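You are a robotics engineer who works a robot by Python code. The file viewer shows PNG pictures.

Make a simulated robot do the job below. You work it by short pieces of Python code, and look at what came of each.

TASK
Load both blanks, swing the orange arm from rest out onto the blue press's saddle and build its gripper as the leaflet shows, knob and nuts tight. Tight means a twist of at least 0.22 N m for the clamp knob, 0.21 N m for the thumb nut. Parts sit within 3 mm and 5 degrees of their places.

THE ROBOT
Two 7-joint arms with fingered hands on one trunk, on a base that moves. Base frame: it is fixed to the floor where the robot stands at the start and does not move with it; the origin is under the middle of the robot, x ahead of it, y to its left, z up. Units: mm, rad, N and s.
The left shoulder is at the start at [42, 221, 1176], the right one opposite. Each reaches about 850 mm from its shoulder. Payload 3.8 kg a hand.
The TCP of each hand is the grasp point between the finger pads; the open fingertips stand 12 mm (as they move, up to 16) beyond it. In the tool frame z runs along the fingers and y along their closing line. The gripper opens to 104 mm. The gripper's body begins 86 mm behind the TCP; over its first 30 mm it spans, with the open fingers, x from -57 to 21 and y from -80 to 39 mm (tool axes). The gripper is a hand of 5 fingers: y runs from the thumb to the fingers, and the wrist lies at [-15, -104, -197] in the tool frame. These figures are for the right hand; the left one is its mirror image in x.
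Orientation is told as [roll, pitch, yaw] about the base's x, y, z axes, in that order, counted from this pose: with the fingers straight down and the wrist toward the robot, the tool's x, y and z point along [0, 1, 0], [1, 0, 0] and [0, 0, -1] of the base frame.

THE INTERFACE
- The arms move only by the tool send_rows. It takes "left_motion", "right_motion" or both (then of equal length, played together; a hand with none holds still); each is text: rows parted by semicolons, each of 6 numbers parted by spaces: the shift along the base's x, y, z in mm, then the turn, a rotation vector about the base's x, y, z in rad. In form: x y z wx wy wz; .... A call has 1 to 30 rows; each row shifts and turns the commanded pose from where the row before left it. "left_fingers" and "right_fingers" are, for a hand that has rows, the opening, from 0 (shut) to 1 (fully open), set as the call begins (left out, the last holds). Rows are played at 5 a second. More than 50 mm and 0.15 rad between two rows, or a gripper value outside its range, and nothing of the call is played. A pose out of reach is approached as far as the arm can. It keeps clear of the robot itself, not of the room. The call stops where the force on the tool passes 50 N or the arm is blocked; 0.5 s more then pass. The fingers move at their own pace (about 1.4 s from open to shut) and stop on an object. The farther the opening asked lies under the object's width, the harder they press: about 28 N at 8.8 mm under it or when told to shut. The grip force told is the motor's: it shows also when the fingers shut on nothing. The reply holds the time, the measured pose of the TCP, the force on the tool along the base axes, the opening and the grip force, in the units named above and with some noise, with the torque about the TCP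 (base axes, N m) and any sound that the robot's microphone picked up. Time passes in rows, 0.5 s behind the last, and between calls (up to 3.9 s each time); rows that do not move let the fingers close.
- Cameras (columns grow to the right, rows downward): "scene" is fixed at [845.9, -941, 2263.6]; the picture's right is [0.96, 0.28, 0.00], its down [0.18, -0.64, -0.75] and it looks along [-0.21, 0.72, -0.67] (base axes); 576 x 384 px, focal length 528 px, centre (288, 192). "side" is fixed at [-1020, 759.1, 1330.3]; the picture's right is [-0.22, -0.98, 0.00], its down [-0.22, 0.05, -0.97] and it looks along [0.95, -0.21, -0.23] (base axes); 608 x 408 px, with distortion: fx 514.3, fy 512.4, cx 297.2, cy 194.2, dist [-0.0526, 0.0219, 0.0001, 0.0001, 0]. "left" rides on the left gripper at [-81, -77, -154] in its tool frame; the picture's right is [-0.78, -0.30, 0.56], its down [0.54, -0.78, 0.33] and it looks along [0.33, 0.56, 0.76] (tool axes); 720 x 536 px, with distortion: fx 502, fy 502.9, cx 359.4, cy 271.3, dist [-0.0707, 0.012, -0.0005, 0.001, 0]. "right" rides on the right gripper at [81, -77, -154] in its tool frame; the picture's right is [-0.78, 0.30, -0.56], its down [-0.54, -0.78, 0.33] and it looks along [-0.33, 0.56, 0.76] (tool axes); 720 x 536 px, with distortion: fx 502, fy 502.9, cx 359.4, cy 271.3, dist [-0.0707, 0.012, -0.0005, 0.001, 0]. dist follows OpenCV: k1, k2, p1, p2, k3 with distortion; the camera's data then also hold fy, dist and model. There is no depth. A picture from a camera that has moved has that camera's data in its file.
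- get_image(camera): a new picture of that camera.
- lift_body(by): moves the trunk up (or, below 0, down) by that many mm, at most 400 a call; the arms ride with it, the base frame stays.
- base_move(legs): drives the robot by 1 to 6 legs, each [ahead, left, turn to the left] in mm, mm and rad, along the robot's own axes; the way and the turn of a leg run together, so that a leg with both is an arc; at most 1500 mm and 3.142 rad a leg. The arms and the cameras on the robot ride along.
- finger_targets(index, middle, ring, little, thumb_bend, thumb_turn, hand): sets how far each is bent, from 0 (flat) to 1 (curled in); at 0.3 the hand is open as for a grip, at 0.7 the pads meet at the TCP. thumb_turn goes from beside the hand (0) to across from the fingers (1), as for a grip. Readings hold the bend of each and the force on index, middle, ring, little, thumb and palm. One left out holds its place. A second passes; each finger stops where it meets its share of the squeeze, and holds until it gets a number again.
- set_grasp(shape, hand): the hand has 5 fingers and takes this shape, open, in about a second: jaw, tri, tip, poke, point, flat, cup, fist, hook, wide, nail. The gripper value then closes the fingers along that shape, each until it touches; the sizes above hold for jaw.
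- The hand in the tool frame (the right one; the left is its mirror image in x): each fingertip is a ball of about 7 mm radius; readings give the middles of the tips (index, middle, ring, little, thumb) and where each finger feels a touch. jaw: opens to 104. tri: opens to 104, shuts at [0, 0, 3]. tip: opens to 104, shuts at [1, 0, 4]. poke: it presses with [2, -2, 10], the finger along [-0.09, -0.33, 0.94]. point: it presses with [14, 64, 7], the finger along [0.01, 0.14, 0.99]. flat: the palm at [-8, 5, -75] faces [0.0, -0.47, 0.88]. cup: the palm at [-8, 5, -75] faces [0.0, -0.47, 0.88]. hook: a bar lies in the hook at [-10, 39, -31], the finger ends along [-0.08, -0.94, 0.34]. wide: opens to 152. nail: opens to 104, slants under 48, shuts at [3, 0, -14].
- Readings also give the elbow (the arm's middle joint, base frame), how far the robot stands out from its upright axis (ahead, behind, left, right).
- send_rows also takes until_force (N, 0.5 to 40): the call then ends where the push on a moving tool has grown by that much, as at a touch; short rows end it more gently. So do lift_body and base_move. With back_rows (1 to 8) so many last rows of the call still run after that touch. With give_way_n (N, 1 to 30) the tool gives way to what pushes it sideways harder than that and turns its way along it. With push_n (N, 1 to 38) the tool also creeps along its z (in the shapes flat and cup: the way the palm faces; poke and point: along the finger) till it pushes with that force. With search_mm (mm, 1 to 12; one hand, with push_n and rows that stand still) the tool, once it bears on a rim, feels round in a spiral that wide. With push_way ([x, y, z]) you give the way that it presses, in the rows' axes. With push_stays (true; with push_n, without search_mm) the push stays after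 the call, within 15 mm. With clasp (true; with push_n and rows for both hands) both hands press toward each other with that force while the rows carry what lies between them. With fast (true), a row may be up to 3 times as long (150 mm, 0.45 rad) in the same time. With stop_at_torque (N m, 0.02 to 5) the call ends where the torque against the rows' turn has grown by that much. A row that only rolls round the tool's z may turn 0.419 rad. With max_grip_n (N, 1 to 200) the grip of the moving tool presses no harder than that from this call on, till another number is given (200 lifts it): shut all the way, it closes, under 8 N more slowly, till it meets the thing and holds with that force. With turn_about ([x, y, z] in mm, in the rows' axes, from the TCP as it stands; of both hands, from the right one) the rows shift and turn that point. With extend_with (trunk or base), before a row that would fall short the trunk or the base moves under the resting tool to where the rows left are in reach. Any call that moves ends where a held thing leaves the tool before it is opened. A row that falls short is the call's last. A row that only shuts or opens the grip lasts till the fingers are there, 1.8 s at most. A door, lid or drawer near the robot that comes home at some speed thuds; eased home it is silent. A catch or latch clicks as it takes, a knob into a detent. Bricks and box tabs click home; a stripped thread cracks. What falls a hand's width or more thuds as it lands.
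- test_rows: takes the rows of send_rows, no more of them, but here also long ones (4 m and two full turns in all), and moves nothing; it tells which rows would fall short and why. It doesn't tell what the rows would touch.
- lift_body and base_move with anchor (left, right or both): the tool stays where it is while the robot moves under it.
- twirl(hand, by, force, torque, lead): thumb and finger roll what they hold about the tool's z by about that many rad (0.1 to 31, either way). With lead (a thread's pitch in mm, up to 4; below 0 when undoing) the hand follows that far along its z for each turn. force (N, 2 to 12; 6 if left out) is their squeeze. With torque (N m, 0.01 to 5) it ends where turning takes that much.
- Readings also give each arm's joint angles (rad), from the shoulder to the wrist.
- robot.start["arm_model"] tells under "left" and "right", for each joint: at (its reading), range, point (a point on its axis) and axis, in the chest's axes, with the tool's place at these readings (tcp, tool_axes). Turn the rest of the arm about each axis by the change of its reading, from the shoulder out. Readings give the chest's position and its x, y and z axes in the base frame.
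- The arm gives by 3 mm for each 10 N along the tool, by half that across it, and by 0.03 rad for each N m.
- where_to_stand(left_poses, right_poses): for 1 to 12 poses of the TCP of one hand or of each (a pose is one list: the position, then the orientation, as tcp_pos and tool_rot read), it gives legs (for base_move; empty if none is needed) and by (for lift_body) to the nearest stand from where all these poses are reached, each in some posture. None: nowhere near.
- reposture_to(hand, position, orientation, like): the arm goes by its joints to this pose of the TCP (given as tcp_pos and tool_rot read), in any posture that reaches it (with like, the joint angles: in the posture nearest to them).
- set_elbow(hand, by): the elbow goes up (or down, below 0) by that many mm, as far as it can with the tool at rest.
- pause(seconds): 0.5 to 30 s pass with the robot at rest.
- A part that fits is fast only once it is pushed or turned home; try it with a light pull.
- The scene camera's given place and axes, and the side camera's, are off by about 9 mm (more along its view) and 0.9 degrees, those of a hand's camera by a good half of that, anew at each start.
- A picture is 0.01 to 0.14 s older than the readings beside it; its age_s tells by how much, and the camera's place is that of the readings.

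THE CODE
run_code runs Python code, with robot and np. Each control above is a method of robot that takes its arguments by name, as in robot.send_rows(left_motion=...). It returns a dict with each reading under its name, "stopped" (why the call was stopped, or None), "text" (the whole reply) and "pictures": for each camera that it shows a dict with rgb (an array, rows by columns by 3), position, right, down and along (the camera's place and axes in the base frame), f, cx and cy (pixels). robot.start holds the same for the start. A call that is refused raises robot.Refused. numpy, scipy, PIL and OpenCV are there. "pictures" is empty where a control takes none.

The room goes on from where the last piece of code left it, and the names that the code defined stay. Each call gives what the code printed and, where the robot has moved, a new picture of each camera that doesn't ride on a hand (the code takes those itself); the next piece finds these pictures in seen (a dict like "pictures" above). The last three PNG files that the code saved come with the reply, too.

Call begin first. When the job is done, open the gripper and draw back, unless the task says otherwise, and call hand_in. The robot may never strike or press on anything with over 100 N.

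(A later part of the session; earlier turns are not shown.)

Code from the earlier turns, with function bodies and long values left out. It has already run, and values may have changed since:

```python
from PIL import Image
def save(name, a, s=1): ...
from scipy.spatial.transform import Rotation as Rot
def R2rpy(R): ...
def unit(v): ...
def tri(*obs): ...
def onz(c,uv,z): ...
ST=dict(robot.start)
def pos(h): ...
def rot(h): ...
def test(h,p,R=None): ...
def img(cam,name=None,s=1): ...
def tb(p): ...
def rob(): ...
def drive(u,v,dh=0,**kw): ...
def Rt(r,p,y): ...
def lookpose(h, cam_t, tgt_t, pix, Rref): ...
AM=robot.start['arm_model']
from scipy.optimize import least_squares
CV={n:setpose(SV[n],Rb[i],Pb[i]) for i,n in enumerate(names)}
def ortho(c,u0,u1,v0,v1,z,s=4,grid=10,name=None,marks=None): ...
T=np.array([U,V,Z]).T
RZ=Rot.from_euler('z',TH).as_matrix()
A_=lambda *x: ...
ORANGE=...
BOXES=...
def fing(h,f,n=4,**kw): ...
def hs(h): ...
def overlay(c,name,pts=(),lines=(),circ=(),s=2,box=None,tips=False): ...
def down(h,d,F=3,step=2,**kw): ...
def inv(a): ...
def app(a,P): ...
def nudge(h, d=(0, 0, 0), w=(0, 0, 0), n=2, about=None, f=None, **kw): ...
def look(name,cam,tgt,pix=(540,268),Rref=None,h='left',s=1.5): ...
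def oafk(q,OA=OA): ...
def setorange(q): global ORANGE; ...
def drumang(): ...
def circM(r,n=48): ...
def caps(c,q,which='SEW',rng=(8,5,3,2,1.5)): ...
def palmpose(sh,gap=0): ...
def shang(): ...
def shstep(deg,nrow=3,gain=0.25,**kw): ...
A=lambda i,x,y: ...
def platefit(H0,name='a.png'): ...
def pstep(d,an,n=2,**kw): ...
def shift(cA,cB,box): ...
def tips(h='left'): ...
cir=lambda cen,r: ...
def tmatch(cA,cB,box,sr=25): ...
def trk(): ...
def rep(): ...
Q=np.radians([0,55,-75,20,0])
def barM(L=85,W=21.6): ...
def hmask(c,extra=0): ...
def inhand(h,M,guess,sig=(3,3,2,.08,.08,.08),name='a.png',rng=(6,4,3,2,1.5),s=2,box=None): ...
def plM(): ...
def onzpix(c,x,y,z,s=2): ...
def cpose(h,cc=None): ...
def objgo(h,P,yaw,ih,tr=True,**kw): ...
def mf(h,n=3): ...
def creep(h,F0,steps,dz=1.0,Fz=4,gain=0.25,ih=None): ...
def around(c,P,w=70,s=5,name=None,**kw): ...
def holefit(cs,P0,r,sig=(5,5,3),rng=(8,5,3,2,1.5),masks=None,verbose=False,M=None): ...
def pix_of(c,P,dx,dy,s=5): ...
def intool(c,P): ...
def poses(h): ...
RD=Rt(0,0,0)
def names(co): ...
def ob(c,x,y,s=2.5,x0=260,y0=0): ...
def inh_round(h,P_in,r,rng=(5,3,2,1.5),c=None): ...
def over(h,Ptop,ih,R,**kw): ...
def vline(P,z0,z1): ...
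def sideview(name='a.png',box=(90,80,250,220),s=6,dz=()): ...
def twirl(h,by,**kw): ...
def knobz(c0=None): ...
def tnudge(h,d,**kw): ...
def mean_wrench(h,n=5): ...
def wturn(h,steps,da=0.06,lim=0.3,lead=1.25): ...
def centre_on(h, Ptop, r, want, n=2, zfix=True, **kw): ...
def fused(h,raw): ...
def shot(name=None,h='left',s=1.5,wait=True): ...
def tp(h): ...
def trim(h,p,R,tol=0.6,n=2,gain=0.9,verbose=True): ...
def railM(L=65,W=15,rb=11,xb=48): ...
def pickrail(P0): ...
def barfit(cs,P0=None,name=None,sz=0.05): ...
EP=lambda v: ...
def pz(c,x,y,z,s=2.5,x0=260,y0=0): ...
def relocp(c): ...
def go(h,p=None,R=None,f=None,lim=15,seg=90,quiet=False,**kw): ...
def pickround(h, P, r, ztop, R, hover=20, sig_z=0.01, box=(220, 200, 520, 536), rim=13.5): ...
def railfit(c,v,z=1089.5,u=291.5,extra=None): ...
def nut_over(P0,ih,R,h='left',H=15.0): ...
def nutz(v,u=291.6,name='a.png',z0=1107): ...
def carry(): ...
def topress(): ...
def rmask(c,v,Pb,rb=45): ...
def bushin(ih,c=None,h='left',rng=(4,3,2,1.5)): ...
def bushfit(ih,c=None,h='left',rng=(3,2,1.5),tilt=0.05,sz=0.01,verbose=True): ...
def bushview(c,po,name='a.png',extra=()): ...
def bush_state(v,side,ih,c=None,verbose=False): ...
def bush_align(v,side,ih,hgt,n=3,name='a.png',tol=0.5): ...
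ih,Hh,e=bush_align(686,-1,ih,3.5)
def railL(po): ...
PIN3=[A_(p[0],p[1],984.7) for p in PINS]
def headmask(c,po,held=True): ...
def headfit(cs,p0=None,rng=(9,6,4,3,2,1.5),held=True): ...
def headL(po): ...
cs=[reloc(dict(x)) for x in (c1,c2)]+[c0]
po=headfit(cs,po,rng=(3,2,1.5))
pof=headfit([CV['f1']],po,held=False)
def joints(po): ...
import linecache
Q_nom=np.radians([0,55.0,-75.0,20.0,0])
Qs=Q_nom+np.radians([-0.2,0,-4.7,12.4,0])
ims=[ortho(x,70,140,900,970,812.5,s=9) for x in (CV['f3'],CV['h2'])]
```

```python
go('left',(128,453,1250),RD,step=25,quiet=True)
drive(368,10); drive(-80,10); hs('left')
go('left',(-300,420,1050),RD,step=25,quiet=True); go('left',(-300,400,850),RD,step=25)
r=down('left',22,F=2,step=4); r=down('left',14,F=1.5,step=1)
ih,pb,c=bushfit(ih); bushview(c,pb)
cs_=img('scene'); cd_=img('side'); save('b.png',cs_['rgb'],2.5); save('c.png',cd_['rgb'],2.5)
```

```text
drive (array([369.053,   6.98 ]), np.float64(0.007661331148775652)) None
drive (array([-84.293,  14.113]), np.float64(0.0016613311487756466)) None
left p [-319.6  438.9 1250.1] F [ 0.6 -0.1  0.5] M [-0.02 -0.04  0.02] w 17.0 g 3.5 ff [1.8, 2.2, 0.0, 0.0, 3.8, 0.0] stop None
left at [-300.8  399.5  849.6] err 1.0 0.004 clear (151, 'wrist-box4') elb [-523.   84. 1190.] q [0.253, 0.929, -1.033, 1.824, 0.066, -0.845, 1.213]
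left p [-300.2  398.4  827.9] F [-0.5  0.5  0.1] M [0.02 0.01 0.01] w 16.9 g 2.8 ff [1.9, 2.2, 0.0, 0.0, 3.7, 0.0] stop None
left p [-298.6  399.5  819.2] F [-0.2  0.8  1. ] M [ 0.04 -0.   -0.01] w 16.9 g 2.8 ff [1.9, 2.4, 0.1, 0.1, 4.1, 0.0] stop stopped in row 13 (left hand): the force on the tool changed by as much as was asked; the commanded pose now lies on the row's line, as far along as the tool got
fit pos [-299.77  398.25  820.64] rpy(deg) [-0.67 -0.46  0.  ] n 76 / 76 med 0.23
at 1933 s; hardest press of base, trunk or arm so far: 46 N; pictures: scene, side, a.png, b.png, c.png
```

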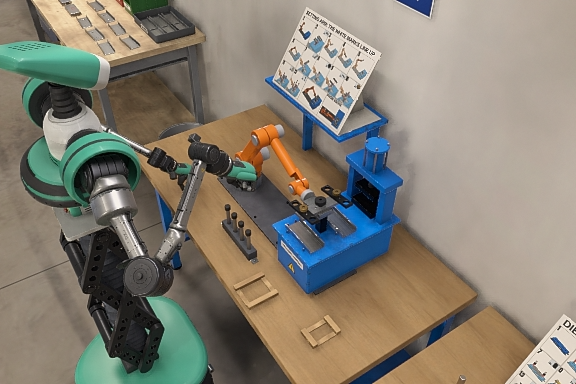

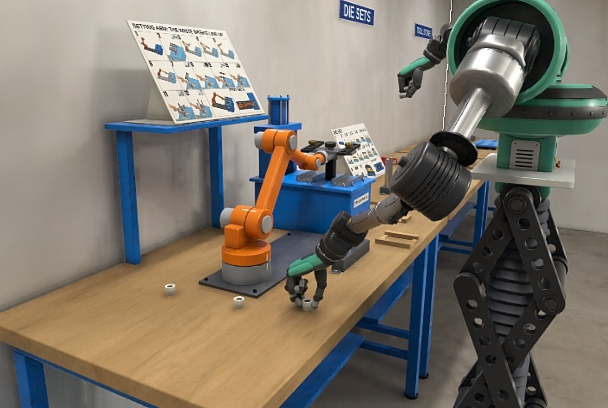

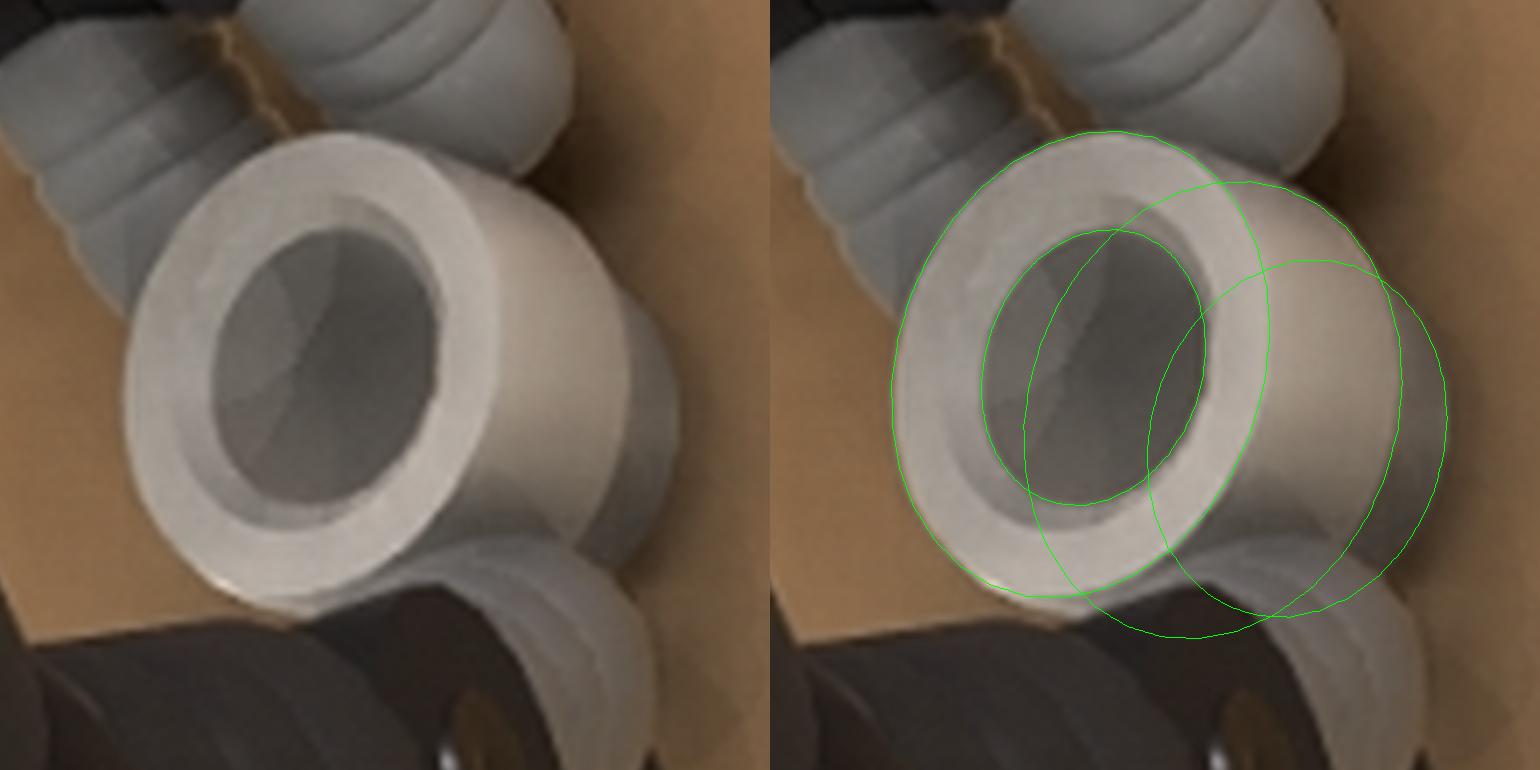

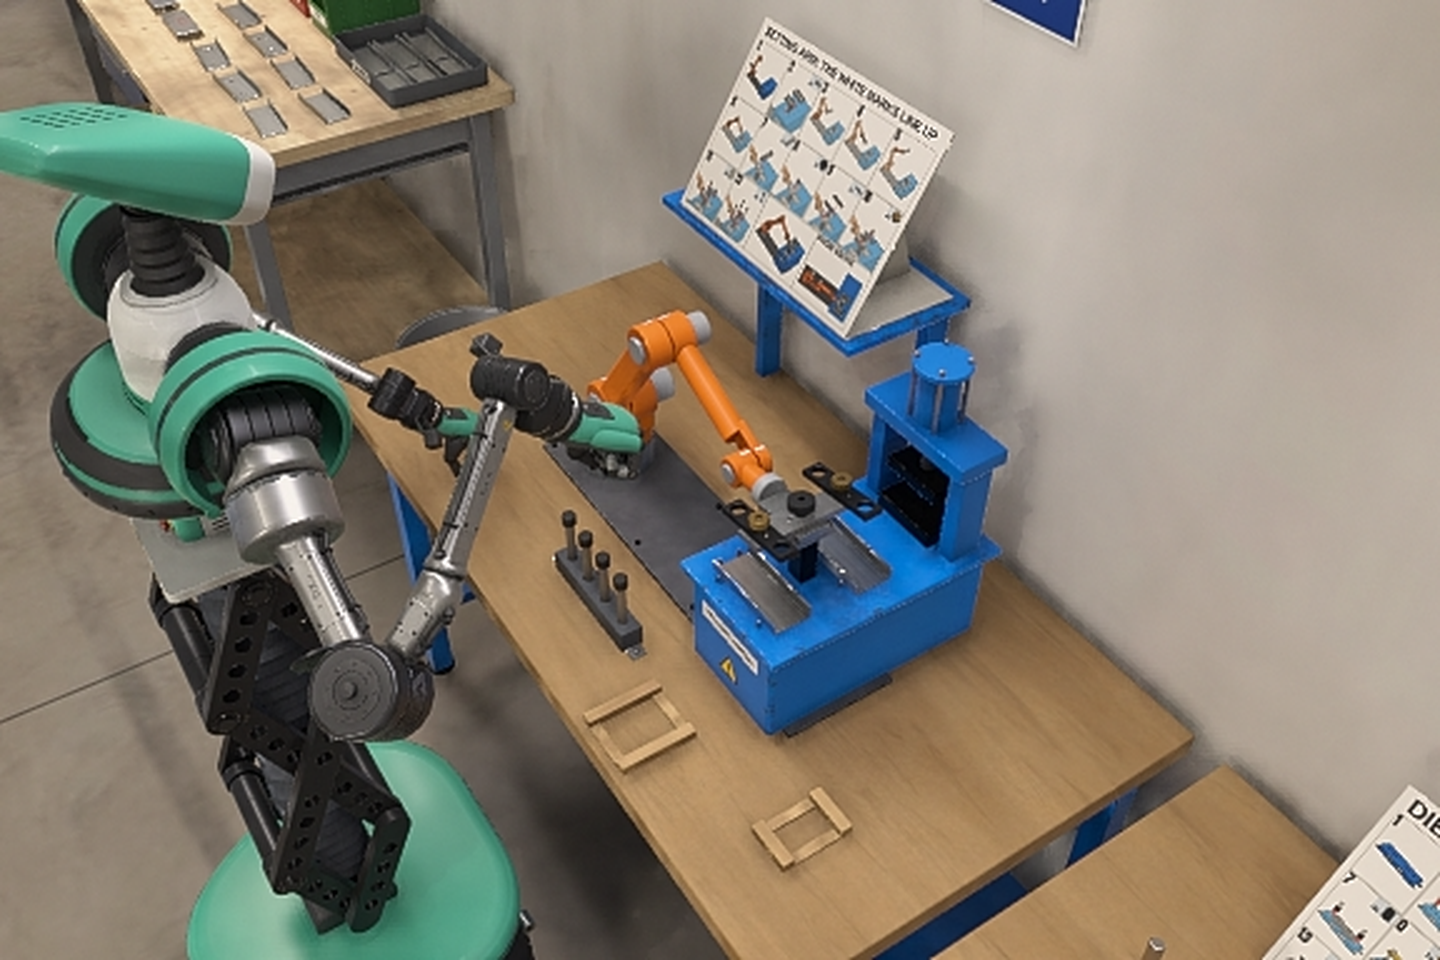

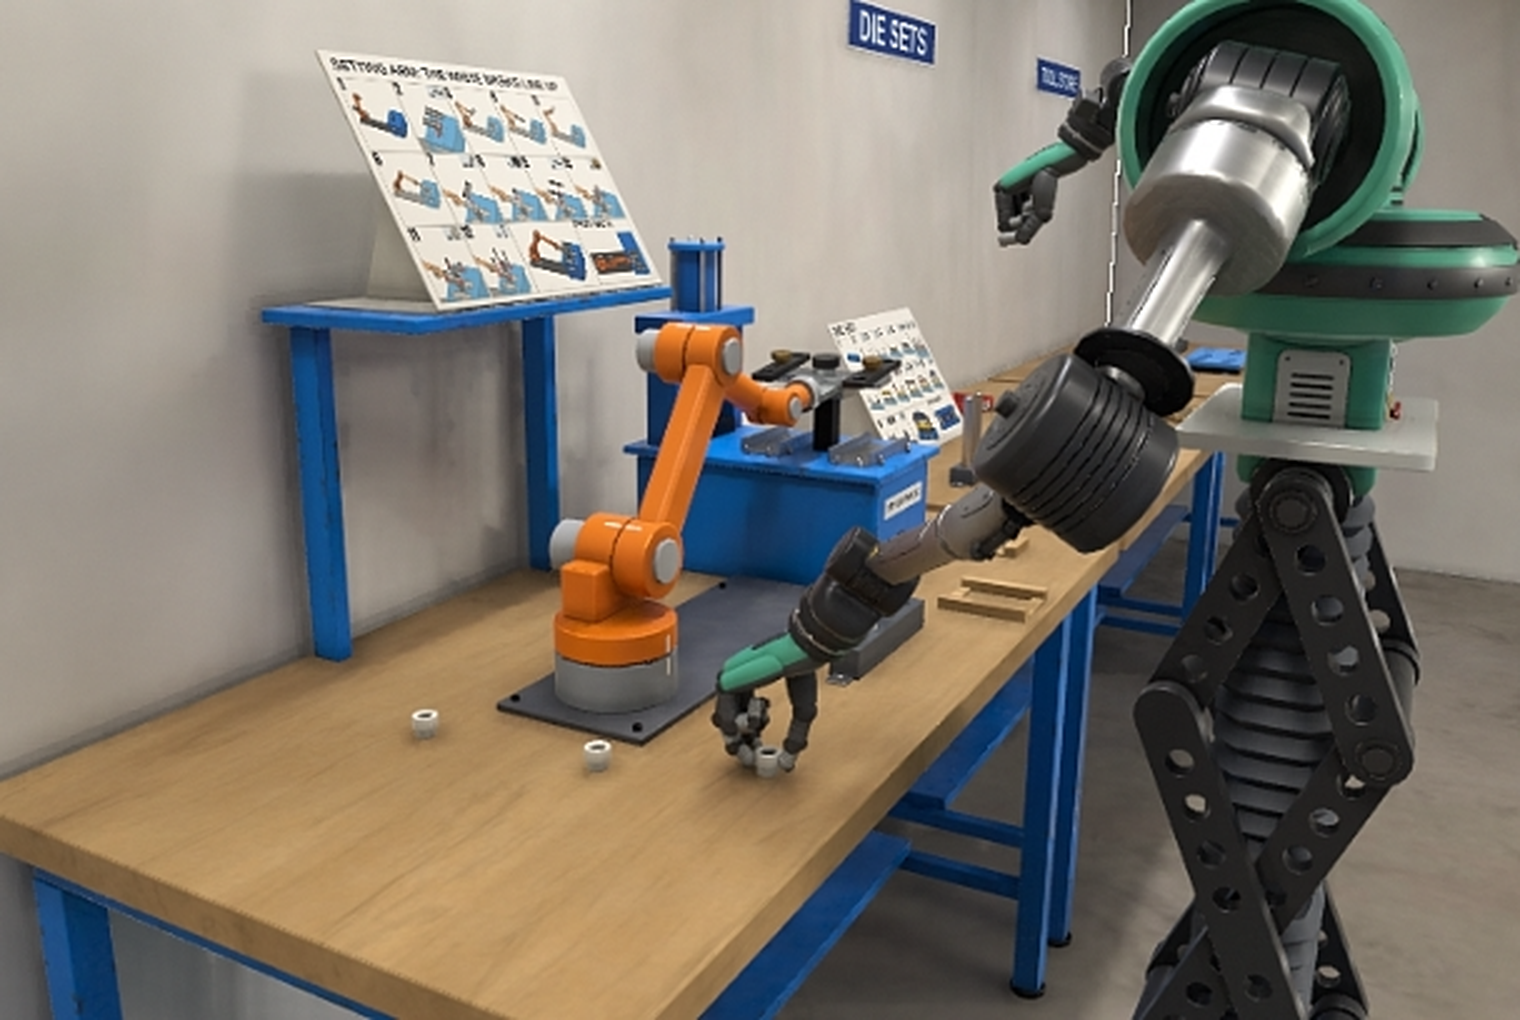

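```python
fing('left',0.45,n=5); r=nudge('left',(0,0,60),n=6); c=shot(); B1=holefit([c],A_(-299.8,398.3,821),12.1,sig=(4,4,.01),rng=(4,3,2,1.5)); print(B1)
go('left',(-320,420,1150),RD,step=25,quiet=True)
cs_=img('scene'); cd_=img('side')
b=rob()[0]; print(b)
def ortho2(c,u0,u1,v0,v1,z,s,grid=100): return ortho(c,u0,u1,v0,v1,z,s=s,grid=grid)
cv3=CV['v3']; print(tb(cv3['position']))
import json,glob
save('a.png',np.hstack([ortho(cs_,-500,400,-450,450,z,s=0.8,grid=100) for z in (250,330)]))
pts=[(x/2.5,y/2.5) for x,y in [(912,845),(945,795),(1030,990),(1045,940)]]
for z in (0,200,250,300): print(z,[tb(onz(cd_,p,z)).round()[:2] for p in pts])
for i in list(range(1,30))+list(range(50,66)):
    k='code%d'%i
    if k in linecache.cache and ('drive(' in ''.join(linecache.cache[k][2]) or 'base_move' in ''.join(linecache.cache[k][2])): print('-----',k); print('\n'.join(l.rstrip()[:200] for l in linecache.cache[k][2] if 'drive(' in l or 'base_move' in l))
```

```text
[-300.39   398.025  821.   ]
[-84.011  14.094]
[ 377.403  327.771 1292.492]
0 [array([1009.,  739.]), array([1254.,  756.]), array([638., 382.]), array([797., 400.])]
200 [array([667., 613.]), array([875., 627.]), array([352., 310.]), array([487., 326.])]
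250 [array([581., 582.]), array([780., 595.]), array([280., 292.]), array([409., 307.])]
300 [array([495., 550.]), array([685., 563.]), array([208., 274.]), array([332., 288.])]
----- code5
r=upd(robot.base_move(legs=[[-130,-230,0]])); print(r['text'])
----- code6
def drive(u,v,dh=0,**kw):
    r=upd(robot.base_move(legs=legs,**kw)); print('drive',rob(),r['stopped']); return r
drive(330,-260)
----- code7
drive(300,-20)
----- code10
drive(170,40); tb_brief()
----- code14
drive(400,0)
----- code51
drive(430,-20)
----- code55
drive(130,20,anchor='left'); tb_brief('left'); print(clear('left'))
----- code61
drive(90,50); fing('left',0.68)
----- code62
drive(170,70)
at 1942 s; hardest press of base, trunk or arm so far: 46 N; pictures: scene, side, a.png
```

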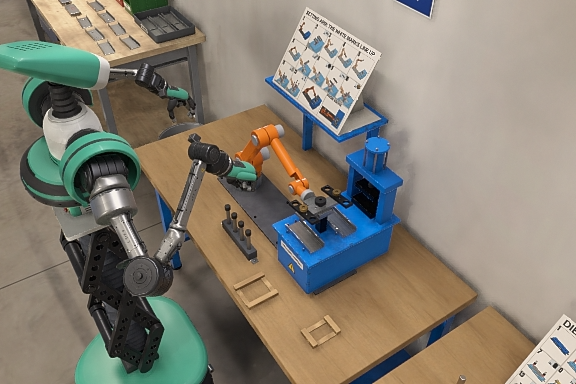

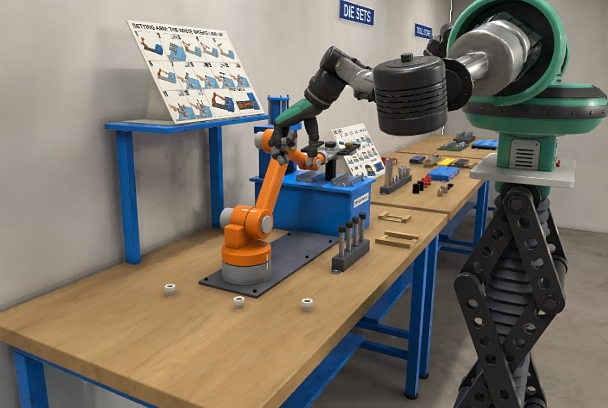

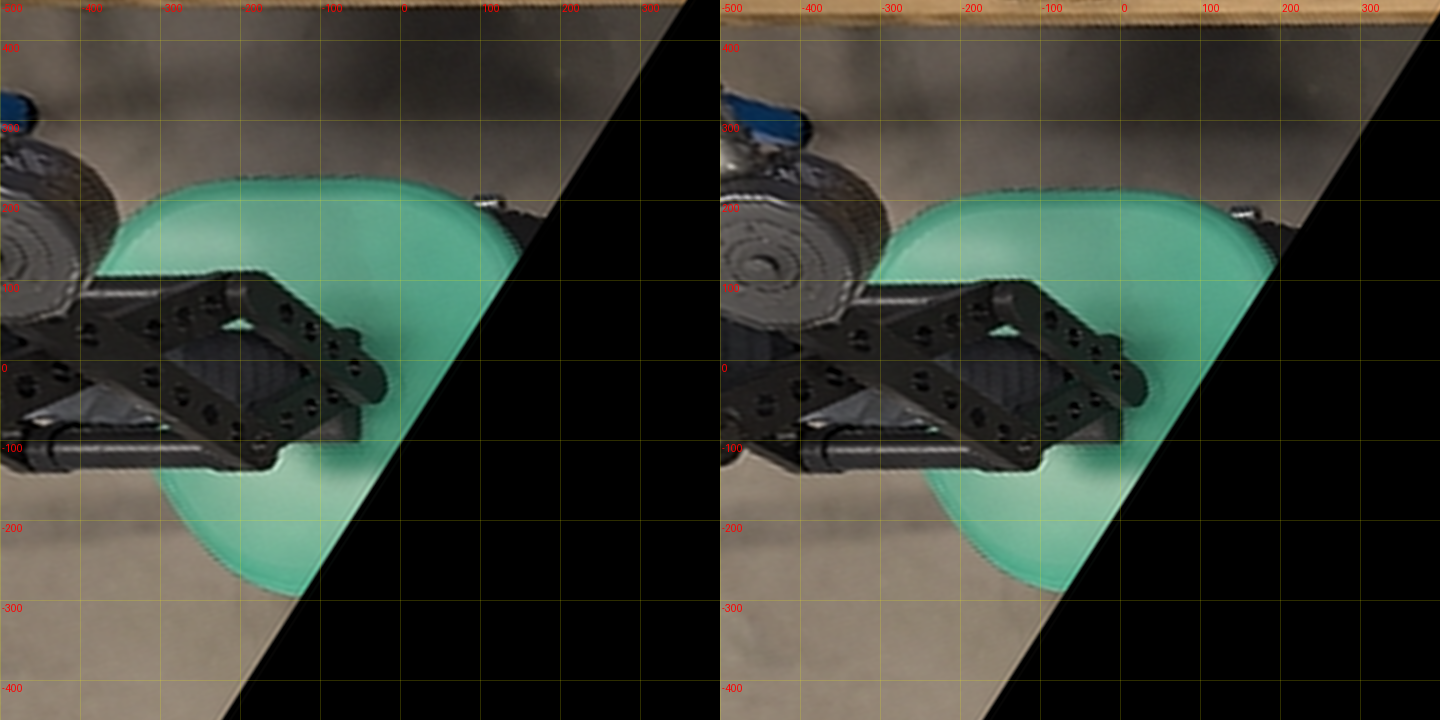

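```python
fing('left',0.3,n=1)
PV=[]
for cam,pix,Rr in [((-80,330,1160),(540,240),Rt(0,0,0)),((60,280,1120),(530,200),Rt(0,0,0)),((130,330,1200),(520,250),Rt(0,0,-0.2))]:
    p,R=lookpose('left',cam,(70,425,890),pix,Rr); print(tb(p).round(),R2rpy(RZ.T@R),test('left',p,R).split('\n')[0])
```

```text
[-68. 392. 980.] [-0.46   0.08  -0.257] every row is in reach
[-16. 359. 964.] [-0.026 -0.003 -0.017] every row is in reach
[  29.  384. 1048.] [ 0.167  0.22  -0.083] every row is in reach
at 1943 s; hardest press of base, trunk or arm so far: 46 N; pictures: scene, side
```

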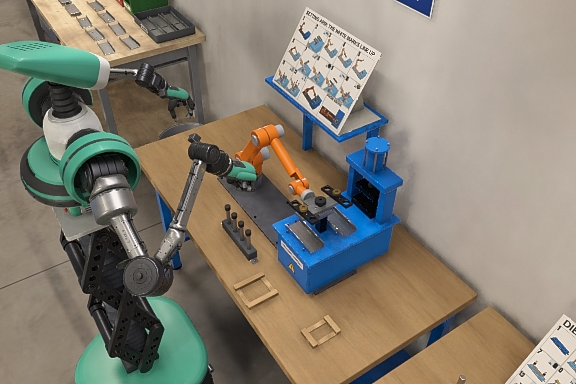

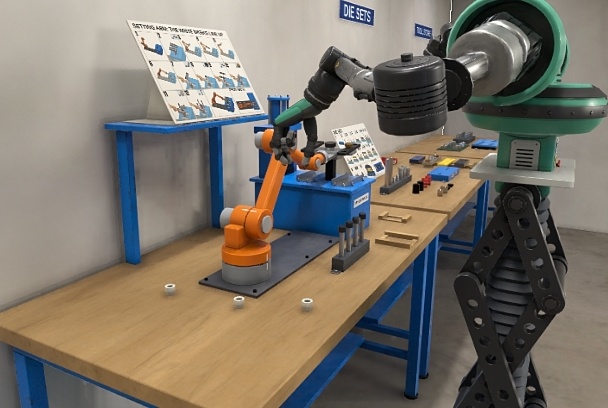

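```python
go('left',(-100,390,1060),RD,step=25,quiet=True)
PV=[look('pv0',(-60,330,1190),(70,425,890),(540,240),Rt(0,0,0),s=0),look('pv1',(70,270,1160),(70,425,890),(530,200),Rt(0,0,0),s=0),look('pv2',(140,330,1200),(70,425,890),(520,250),Rt(0,0,-0.2),s=0)]
for c,nm in zip(PV,'abc'): Image.fromarray(c['rgb']).crop((320,0,720,450)).resize((1000,1125),Image.LANCZOS).save(nm+'.png')
```

```text
pv0 tcp [ -65.  386. 1008.] [-0.384  0.132 -0.219]
left at [ -64.3  386.2 1008.5] err 1.1 0.009 clear (159, 'wrist-orange2') elb [-452.  168. 1168.] q [0.552, 0.611, -1.054, 2.023, 0.562, -1.147, 1.08]
pv1 tcp [ -12.  341. 1004.] [0.005 0.039 0.003]
left at [  -9.8  339.4 1002.9] err 2.6 0.004 clear (207, 'wrist-box5') elb [-344.  196. 1144.] q [0.616, 0.23, -1.335, 1.958, 0.059, -1.737, 1.346]
pv2 tcp [  34.  382. 1051.] [ 0.195  0.222 -0.066]
left at [  32.3  382.4 1051.5] err 1.7 0.007 clear (177, 'wrist-orange2') elb [-259.  250. 1199.] q [0.867, -0.063, -1.257, 1.573, 0.361, -1.881, 1.122]
at 1952 s; hardest press of base, trunk or arm so far: 46 N; pictures: scene, side, a.png, b.png, c.png
```

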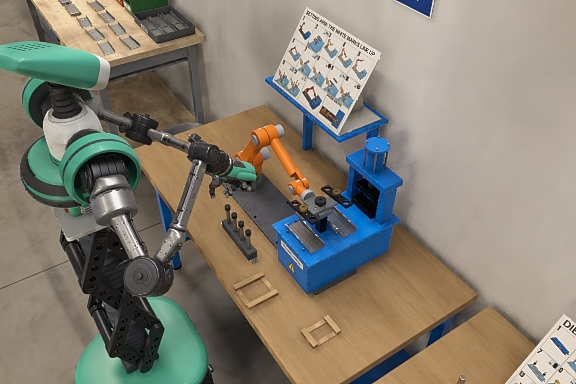

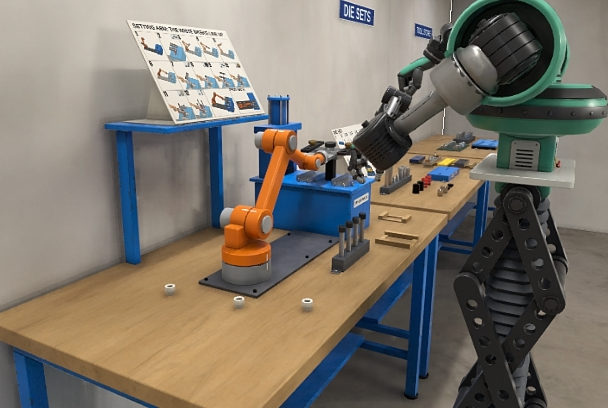

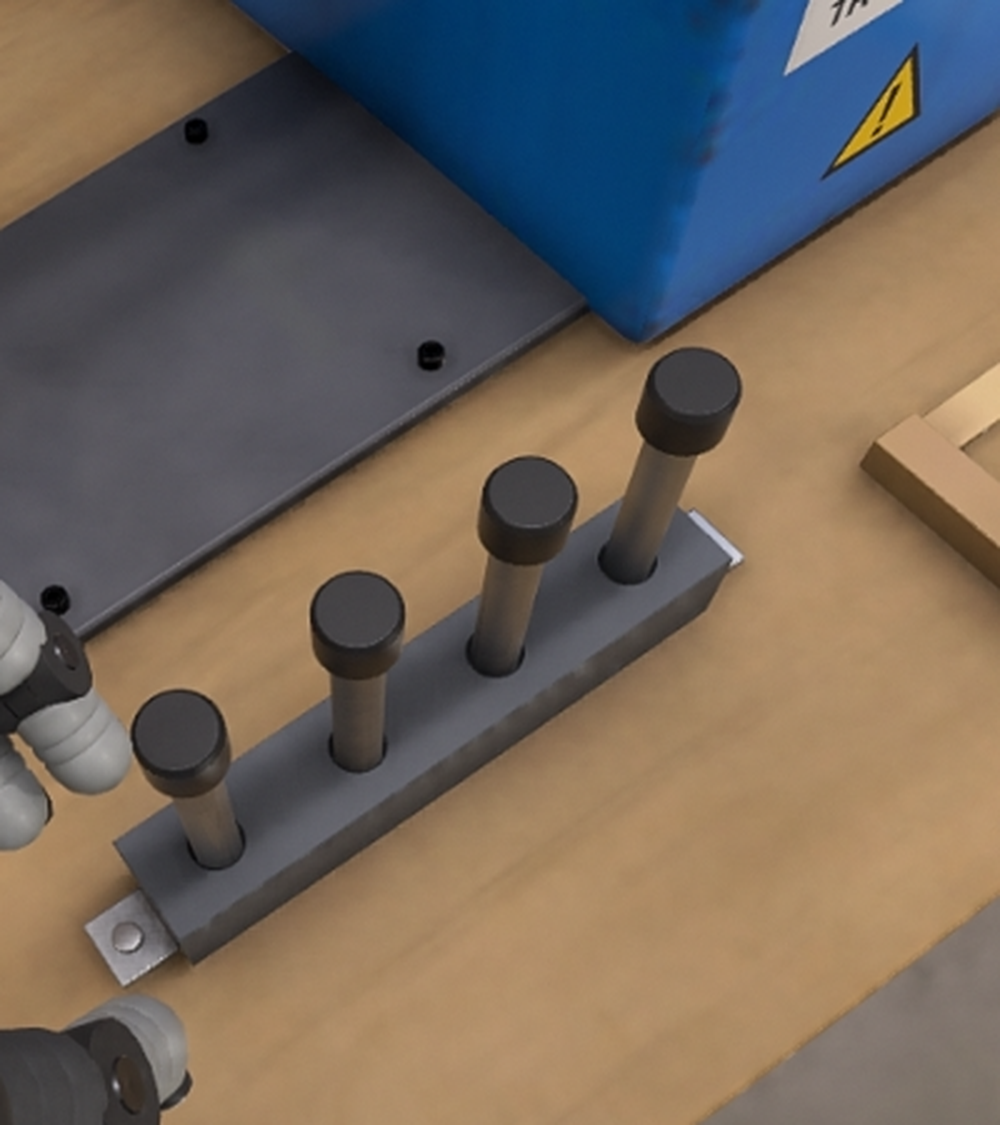

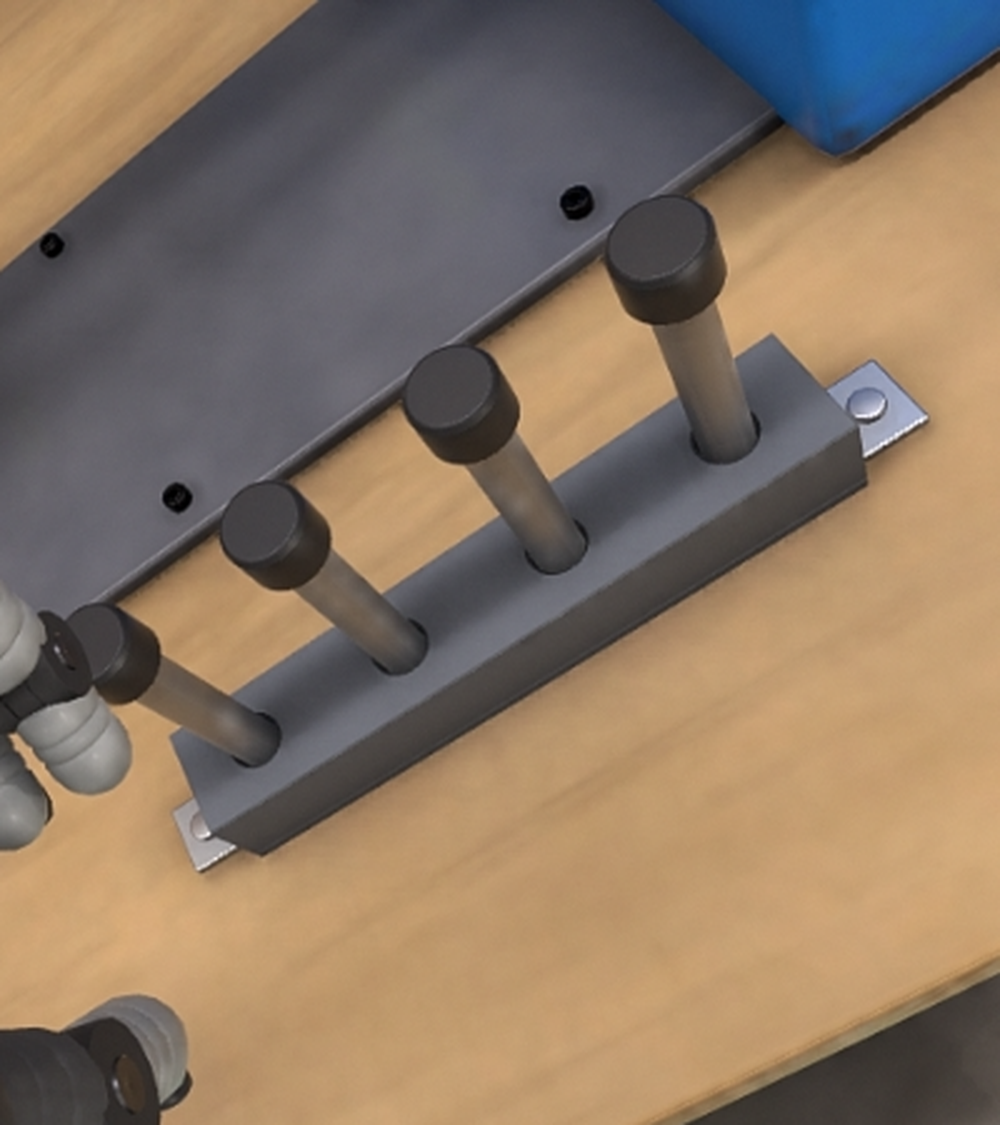

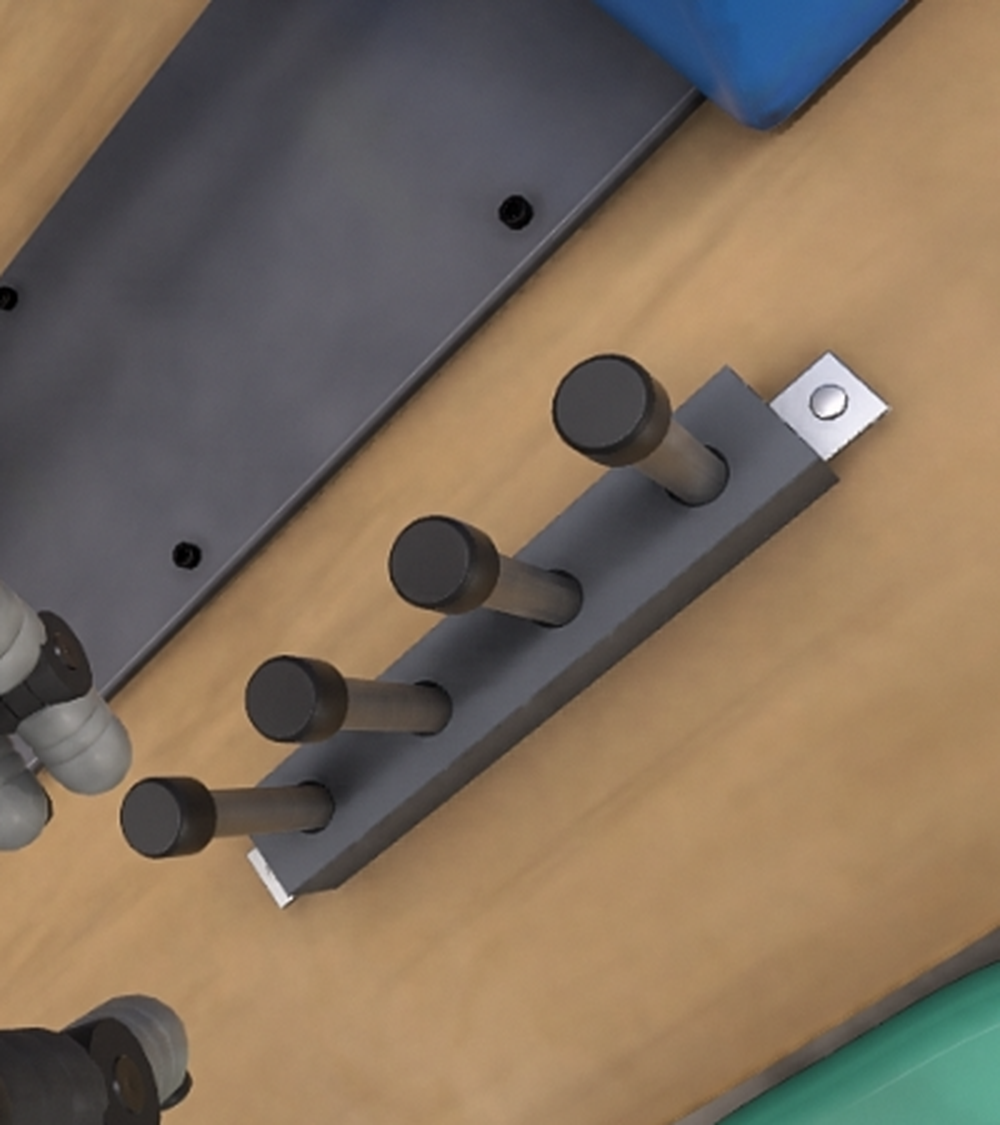

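```python
o=lambda i,x,y:ob(PV[i],x,y,2.5,320,0)
heads=[[o(0,178,729),o(2,153,817)],[o(0,357,611),o(1,263,521),o(2,283,699)],[o(0,529,494),o(1,453,386),o(2,431,562)],[o(0,693,383),o(1,660,237),o(2,600,403)]]
holes=[[o(0,217,843),o(1,254,739),o(2,312,807)],[o(0,357,747),o(1,400,646),o(2,428,708)],[o(0,496,654),o(1,556,546),o(2,556,598)],[o(0,628,562),o(1,727,436),o(2,697,476)]]
PH=[]
for a,b in zip(heads,holes):
    P,e=tri(*a); P2,e2=tri(*b); P=tb(P); Pf=holefit(PV,P,9.6,sig=(3,3,3),rng=(3,2,1.5),verbose=False); PH.append(Pf); print(P.round(1),e,Pf.round(1),tb(P2).round(1),e2)
print([tb(tri(*x)[0]).round(1) for x in ([o(0,116,843),o(1,171,735)],[o(1,772,334),o(2,727,366)],[o(1,859,428),o(2,808,467)],[o(0,640,342),o(1,838,155),o(2,765,130)])])
P=PH[2]; save('a.png',np.hstack([around(c,P-A_(0,0,10),45,7,circ=[(P,9.6),(P-A_(0,0,14),10.5),(P-A_(0,0,14),7)]) for c in PV[:2]]))
go('left',(-100,390,1080),RD,step=25,quiet=True); go('left',(-320,430,1200),RD,step=25,quiet=True)
```

```text
[-26.7 434.1 922. ] [0.2, 0.2] [-27.1 434.1 923.2] [-26.9 434.  834.2] [0.2, 0.3, 0.1]
[ 23.2 434.2 921. ] [0.3, 0.7, 0.5] [ 22.8 433.9 923.3] [ 23.2 434.5 832.9] [0.1, 0.3, 0.1]
[ 73.3 434.3 921.2] [0.4, 0.9, 0.7] [ 72.8 434.1 923.5] [ 73.3 434.  833.7] [0.3, 0.1, 0.3]
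[123.2 434.5 921.5] [0.3, 0.9, 0.7] [122.9 434.1 923.4] [123.3 433.9 834.1] [0.1, 0.4, 0.5]
[array([-51.1, 451.7, 832.6]), array([147.8, 451.8, 833.7]), array([145.2, 413.8, 840.6]), array([200.8, 506.7, 805.1])]
left at [ -98.2  393.6 1079.7] err 4.0 0.005 clear (192, 'wrist-orange2') elb [-421.  213. 1183.] q [0.726, 0.489, -1.134, 2.175, 0.278, -1.751, 1.225]
at 1959 s; hardest press of base, trunk or arm so far: 46 N; pictures: scene, side, a.png
```

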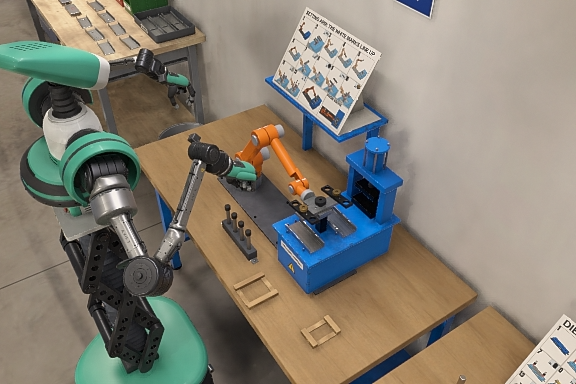

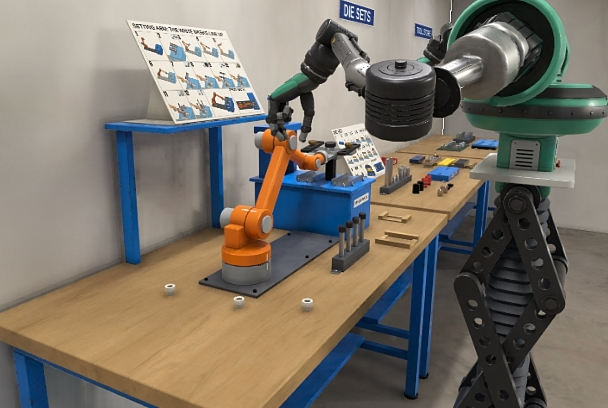

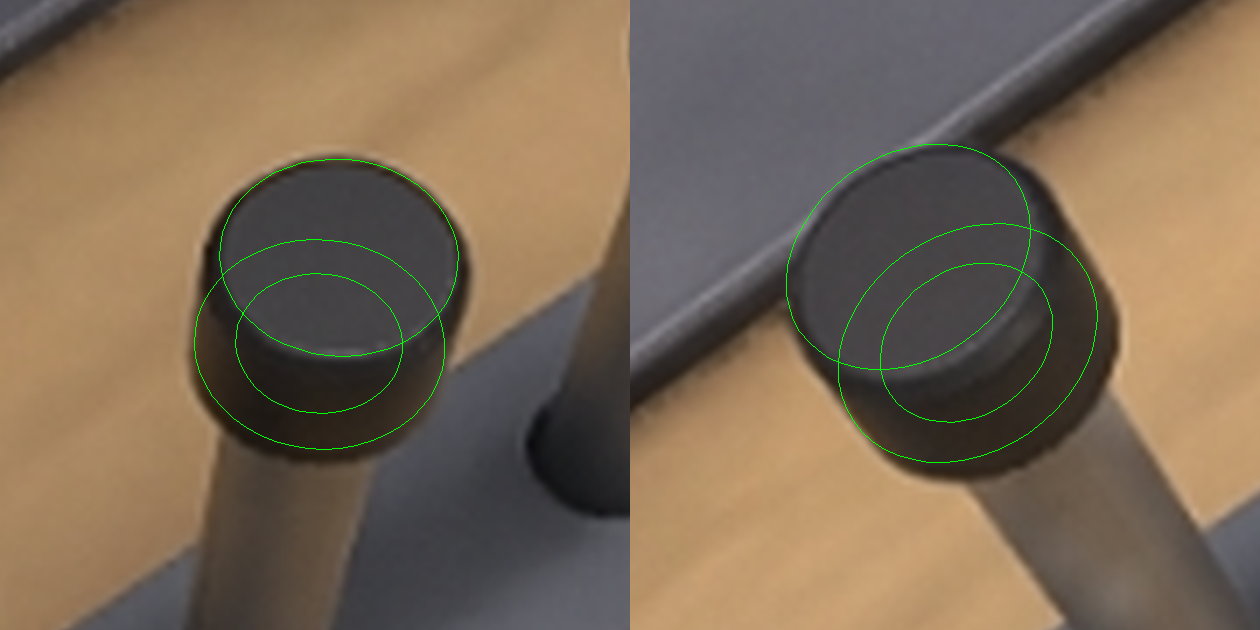

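```python
PH=[A_(u,434.2,921.5) for u in (-26.8,23.2,73.2,123.2)]
BOXES[5]=((-75,412,800),(175,455,835))
def fkq(h,q,base):
    # base=(u,v,heading rel. table (ccw +), chest z); returns joint points, R (table frame)
    m=AM[h]; Rm=np.eye(3); t=np.zeros(3); pts=[]
    for i in range(7):
        p=Rm@np.array(m['point'][i])+t; a=Rm@unit(m['axis'][i]); pts.append(p)
        K=np.array([[0,-a[2],a[1]],[a[2],0,-a[0]],[-a[1],a[0],0]]); an=q[i]-m['at'][i]; Ri=np.eye(3)+np.sin(an)*K+(1-np.cos(an))*K@K
        Rm=Ri@Rm; t=Ri@(t-p)+p
    pts.append(Rm@np.array(m['tcp'])+t); a=base[2]+np.pi/2
    C=np.array([[np.cos(a),-np.sin(a),0],[np.sin(a),np.cos(a),0],[0,0,1]])
    return np.array(pts)@C.T+A_(base[0],base[1],base[3]), C@Rm@np.array(m['tool_axes']).T
def curbase():
    p=tb(ST['chest position']); x=tb(ST['chest axes'][0]); return A_(p[0],p[1],np.arctan2(x[1],x[0])-np.pi/2,p[2])
HS=np.array([[15,-45,-128,42],[0,-5,-95,25],[35,-5,-95,25],[0,25,-65,20],[35,25,-65,22],[-2,-55,-80,22],[0,-45,-40,15],[10,15,-35,13],[28,12,-38,13],[44,8,-45,13],[0,35,-30,11],[-81,-77,-154,32],[-40,-80,-160,22]],float)
HN=['palm','h1','h2','k1','k2','th1','th2','c1','c2','c3','idx','cam','mount']
def spheres(P,R):
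    L=lambda a,b,ts,r:[np.r_[a+(b-a)*t,r] for t in ts]
    S=L(P[1],P[3],(0,.2,.4),68)+L(P[1],P[3],(.6,.75),50)+[np.r_[P[3],85]]+L(P[4],P[5],(0,.15,.3,.45,.6,.75,.9),35)+[np.r_[P[5],50],np.r_[P[6],46]]
    return np.vstack([S,np.c_[HS[:,:3]@R.T+P[7],HS[:,3]]])
SN=['up']*5+['elbow']+['fore']*7+['wr5','wr6']+HN
EB=dict(body=((197,505,800),(388,872,963)),top=((183,495,962),(403,886,975)),frame=((190,790,973),(400,885,1270)),head=((205,538,1040),(360,702,1112)),shelf=((-330,755,1190),(165,1000,1220)),
  legR=((104,952,800),(129,977,1190)),legL=((-298,950,800),(-273,977,1190)),bench=((-900,303,700),(720,1000,800.5)),plate=((-305,530,800),(200,710,812)),rack=((-75,412,800),(175,455,835)),plung=((-38,423,800),(135,446,922)),wall=((-2000,1005,0),(2000,1100,3000)))
def envd(S):
    D=[];N=[]
    for k,(lo,hi) in EB.items():
        lo=np.array(lo);hi=np.array(hi); d=np.maximum(lo-S[:,:3],S[:,:3]-hi); D.append(np.linalg.norm(np.maximum(d,0),axis=1)+np.minimum(d.max(1),0)-S[:,3]); N.append(k)
    for j,(a,b,r) in enumerate(ORANGE):
        t=np.clip((S[:,:3]-a)@(b-a)/((b-a)@(b-a)),0,1); D.append(np.linalg.norm(S[:,:3]-a-t[:,None]*(b-a),axis=1)-r-S[:,3]); N.append('or%d'%j)
    return np.array(D),N
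def worst(P,R,k=4):
    D,N=envd(spheres(P,R)); ii=np.dstack(np.unravel_index(np.argsort(D.ravel()),D.shape))[0][:k]; return [(int(round(D[i,j])),SN[j]+'-'+N[i]) for i,j in ii]
P_,R_=fkq('left',ST['left_joint angles'],curbase()); print(curbase().round(3),P_[7].round(1),tb(pos('left')).round(1),np.abs(R_-T.T@rot('left')).max().round(3),worst(P_,R_))
RG=np.array(AM['left']['range']); FB=A_(105.5,935,812.8); AX=unit(A_(0.82,-0.57,0))
def res_goal(x,dev,want=45):
    q=x[:7]; base=A_(x[7]*100,x[8]*100,x[9],x[10]*100); P,R=fkq('left',q,base); D,N=envd(spheres(P,R))
    W=np.full(D.shape,want,float); W[N.index('bench'),15:]=12; W[N.index('legR'),15:]=15; W[N.index('wall'),15:]=25
    an=np.arccos(np.clip(-R[:,1]@AX,-1,1))
    return np.r_[(P[7]+R@A_(0,-1,3.5)-FB),np.maximum(0,an-dev)*300,an*10,np.maximum(0,W-D).ravel()*0.5,np.maximum(0,RG[:,0]+0.3-q)*100,np.maximum(0,q-RG[:,1]+0.3)*100,np.maximum(0,0.6-q[3])*100,x[9]*6,(base[3]-1340)*0.03,max(0,base[1]-90)]
sols=[]; rs=np.random.RandomState(0)
for i in range(10):
    x0=np.r_[A_(1,0.6,-1,0.9,0,-0.8,0.5)+rs.randn(7)*0.5,0.5+rs.randn(),0.8,-0.7+0.3*rs.randn(),13]; x0[:7]=np.clip(x0[:7],RG[:,0]+.1,RG[:,1]-.1)
    r=least_squares(res_goal,x0,args=(0.25,),max_nfev=60); sols.append((r.cost,r.x))
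for cst,x in sorted(sols,key=lambda s:s[0])[:5]:
    base=A_(x[7]*100,x[8]*100,x[9],x[10]*100); P,R=fkq('left',x[:7],base); print(round(cst),x[:7].round(2),base.round(2),'sh',P[1].round(),'el',P[3].round(),'wr',P[5].round(),'y',R[:,1].round(2),'z',R[:,2].round(2),worst(P,R,6))
```

```text
[ -86.597  -17.198    0.002 1377.5  ] [-320.   428.3 1202.8] [-319.6  428.3 1200.4] 0.002 [(242, 'idx-or0'), (255, 'idx-or1'), (255, 'idx-or2'), (256, 'c1-or0')]
18 [ 0.69  0.41  0.01  0.65  0.12 -0.57  1.33] [ 187.21   90.11   -0.52 1238.15] sh [  15.  234. 1238.] el [   8.  460. 1051.] wr [ 57. 774. 966.] y [-0.67  0.73 -0.12] z [ 0.55  0.38 -0.74] [(7, 'c3-bench'), (12, 'c2-bench'), (17, 'k2-bench'), (21, 'c1-bench'), (23, 'idx-bench'), (31, 'idx-legR')]
18 [ 0.69  0.41  0.01  0.65  0.12 -0.57  1.33] [ 187.21   90.11   -0.52 1238.15] sh [  15.  234. 1238.] el [   8.  460. 1051.] wr [ 57. 774. 966.] y [-0.67  0.73 -0.12] z [ 0.55  0.38 -0.74] [(7, 'c3-bench'), (12, 'c2-bench'), (17, 'k2-bench'), (21, 'c1-bench'), (23, 'idx-bench'), (31, 'idx-legR')]
18 [ 0.69  0.41  0.01  0.65  0.12 -0.57  1.33] [ 187.21   90.11   -0.52 1238.15] sh [  15.  234. 1238.] el [   8.  460. 1051.] wr [ 57. 774. 966.] y [-0.67  0.73 -0.12] z [ 0.55  0.38 -0.74] [(7, 'c3-bench'), (12, 'c2-bench'), (17, 'k2-bench'), (21, 'c1-bench'), (23, 'idx-bench'), (31, 'idx-legR')]
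18 [ 0.68  0.41  0.01  0.66  0.12 -0.57  1.33] [ 187.43   90.11   -0.52 1238.64] sh [  15.  235. 1239.] el [   8.  460. 1051.] wr [ 57. 774. 966.] y [-0.67  0.73 -0.12] z [ 0.55  0.38 -0.74] [(7, 'c3-bench'), (12, 'c2-bench'), (17, 'k2-bench'), (21, 'c1-bench'), (23, 'idx-bench'), (31, 'idx-legR')]
18 [ 0.69  0.43 -0.02  0.65  0.15 -0.57  1.34] [ 192.28   90.11   -0.51 1236.88] sh [  19.  233. 1237.] el [   9.  460. 1051.] wr [ 57. 774. 966.] y [-0.67  0.73 -0.12] z [ 0.55  0.38 -0.74] [(7, 'c3-bench'), (12, 'c2-bench'), (16, 'k2-bench'), (21, 'c1-bench'), (23, 'idx-bench'), (31, 'idx-legR')]
at 1959 s; hardest press of base, trunk or arm so far: 46 N; pictures: none, as the robot has not moved
```

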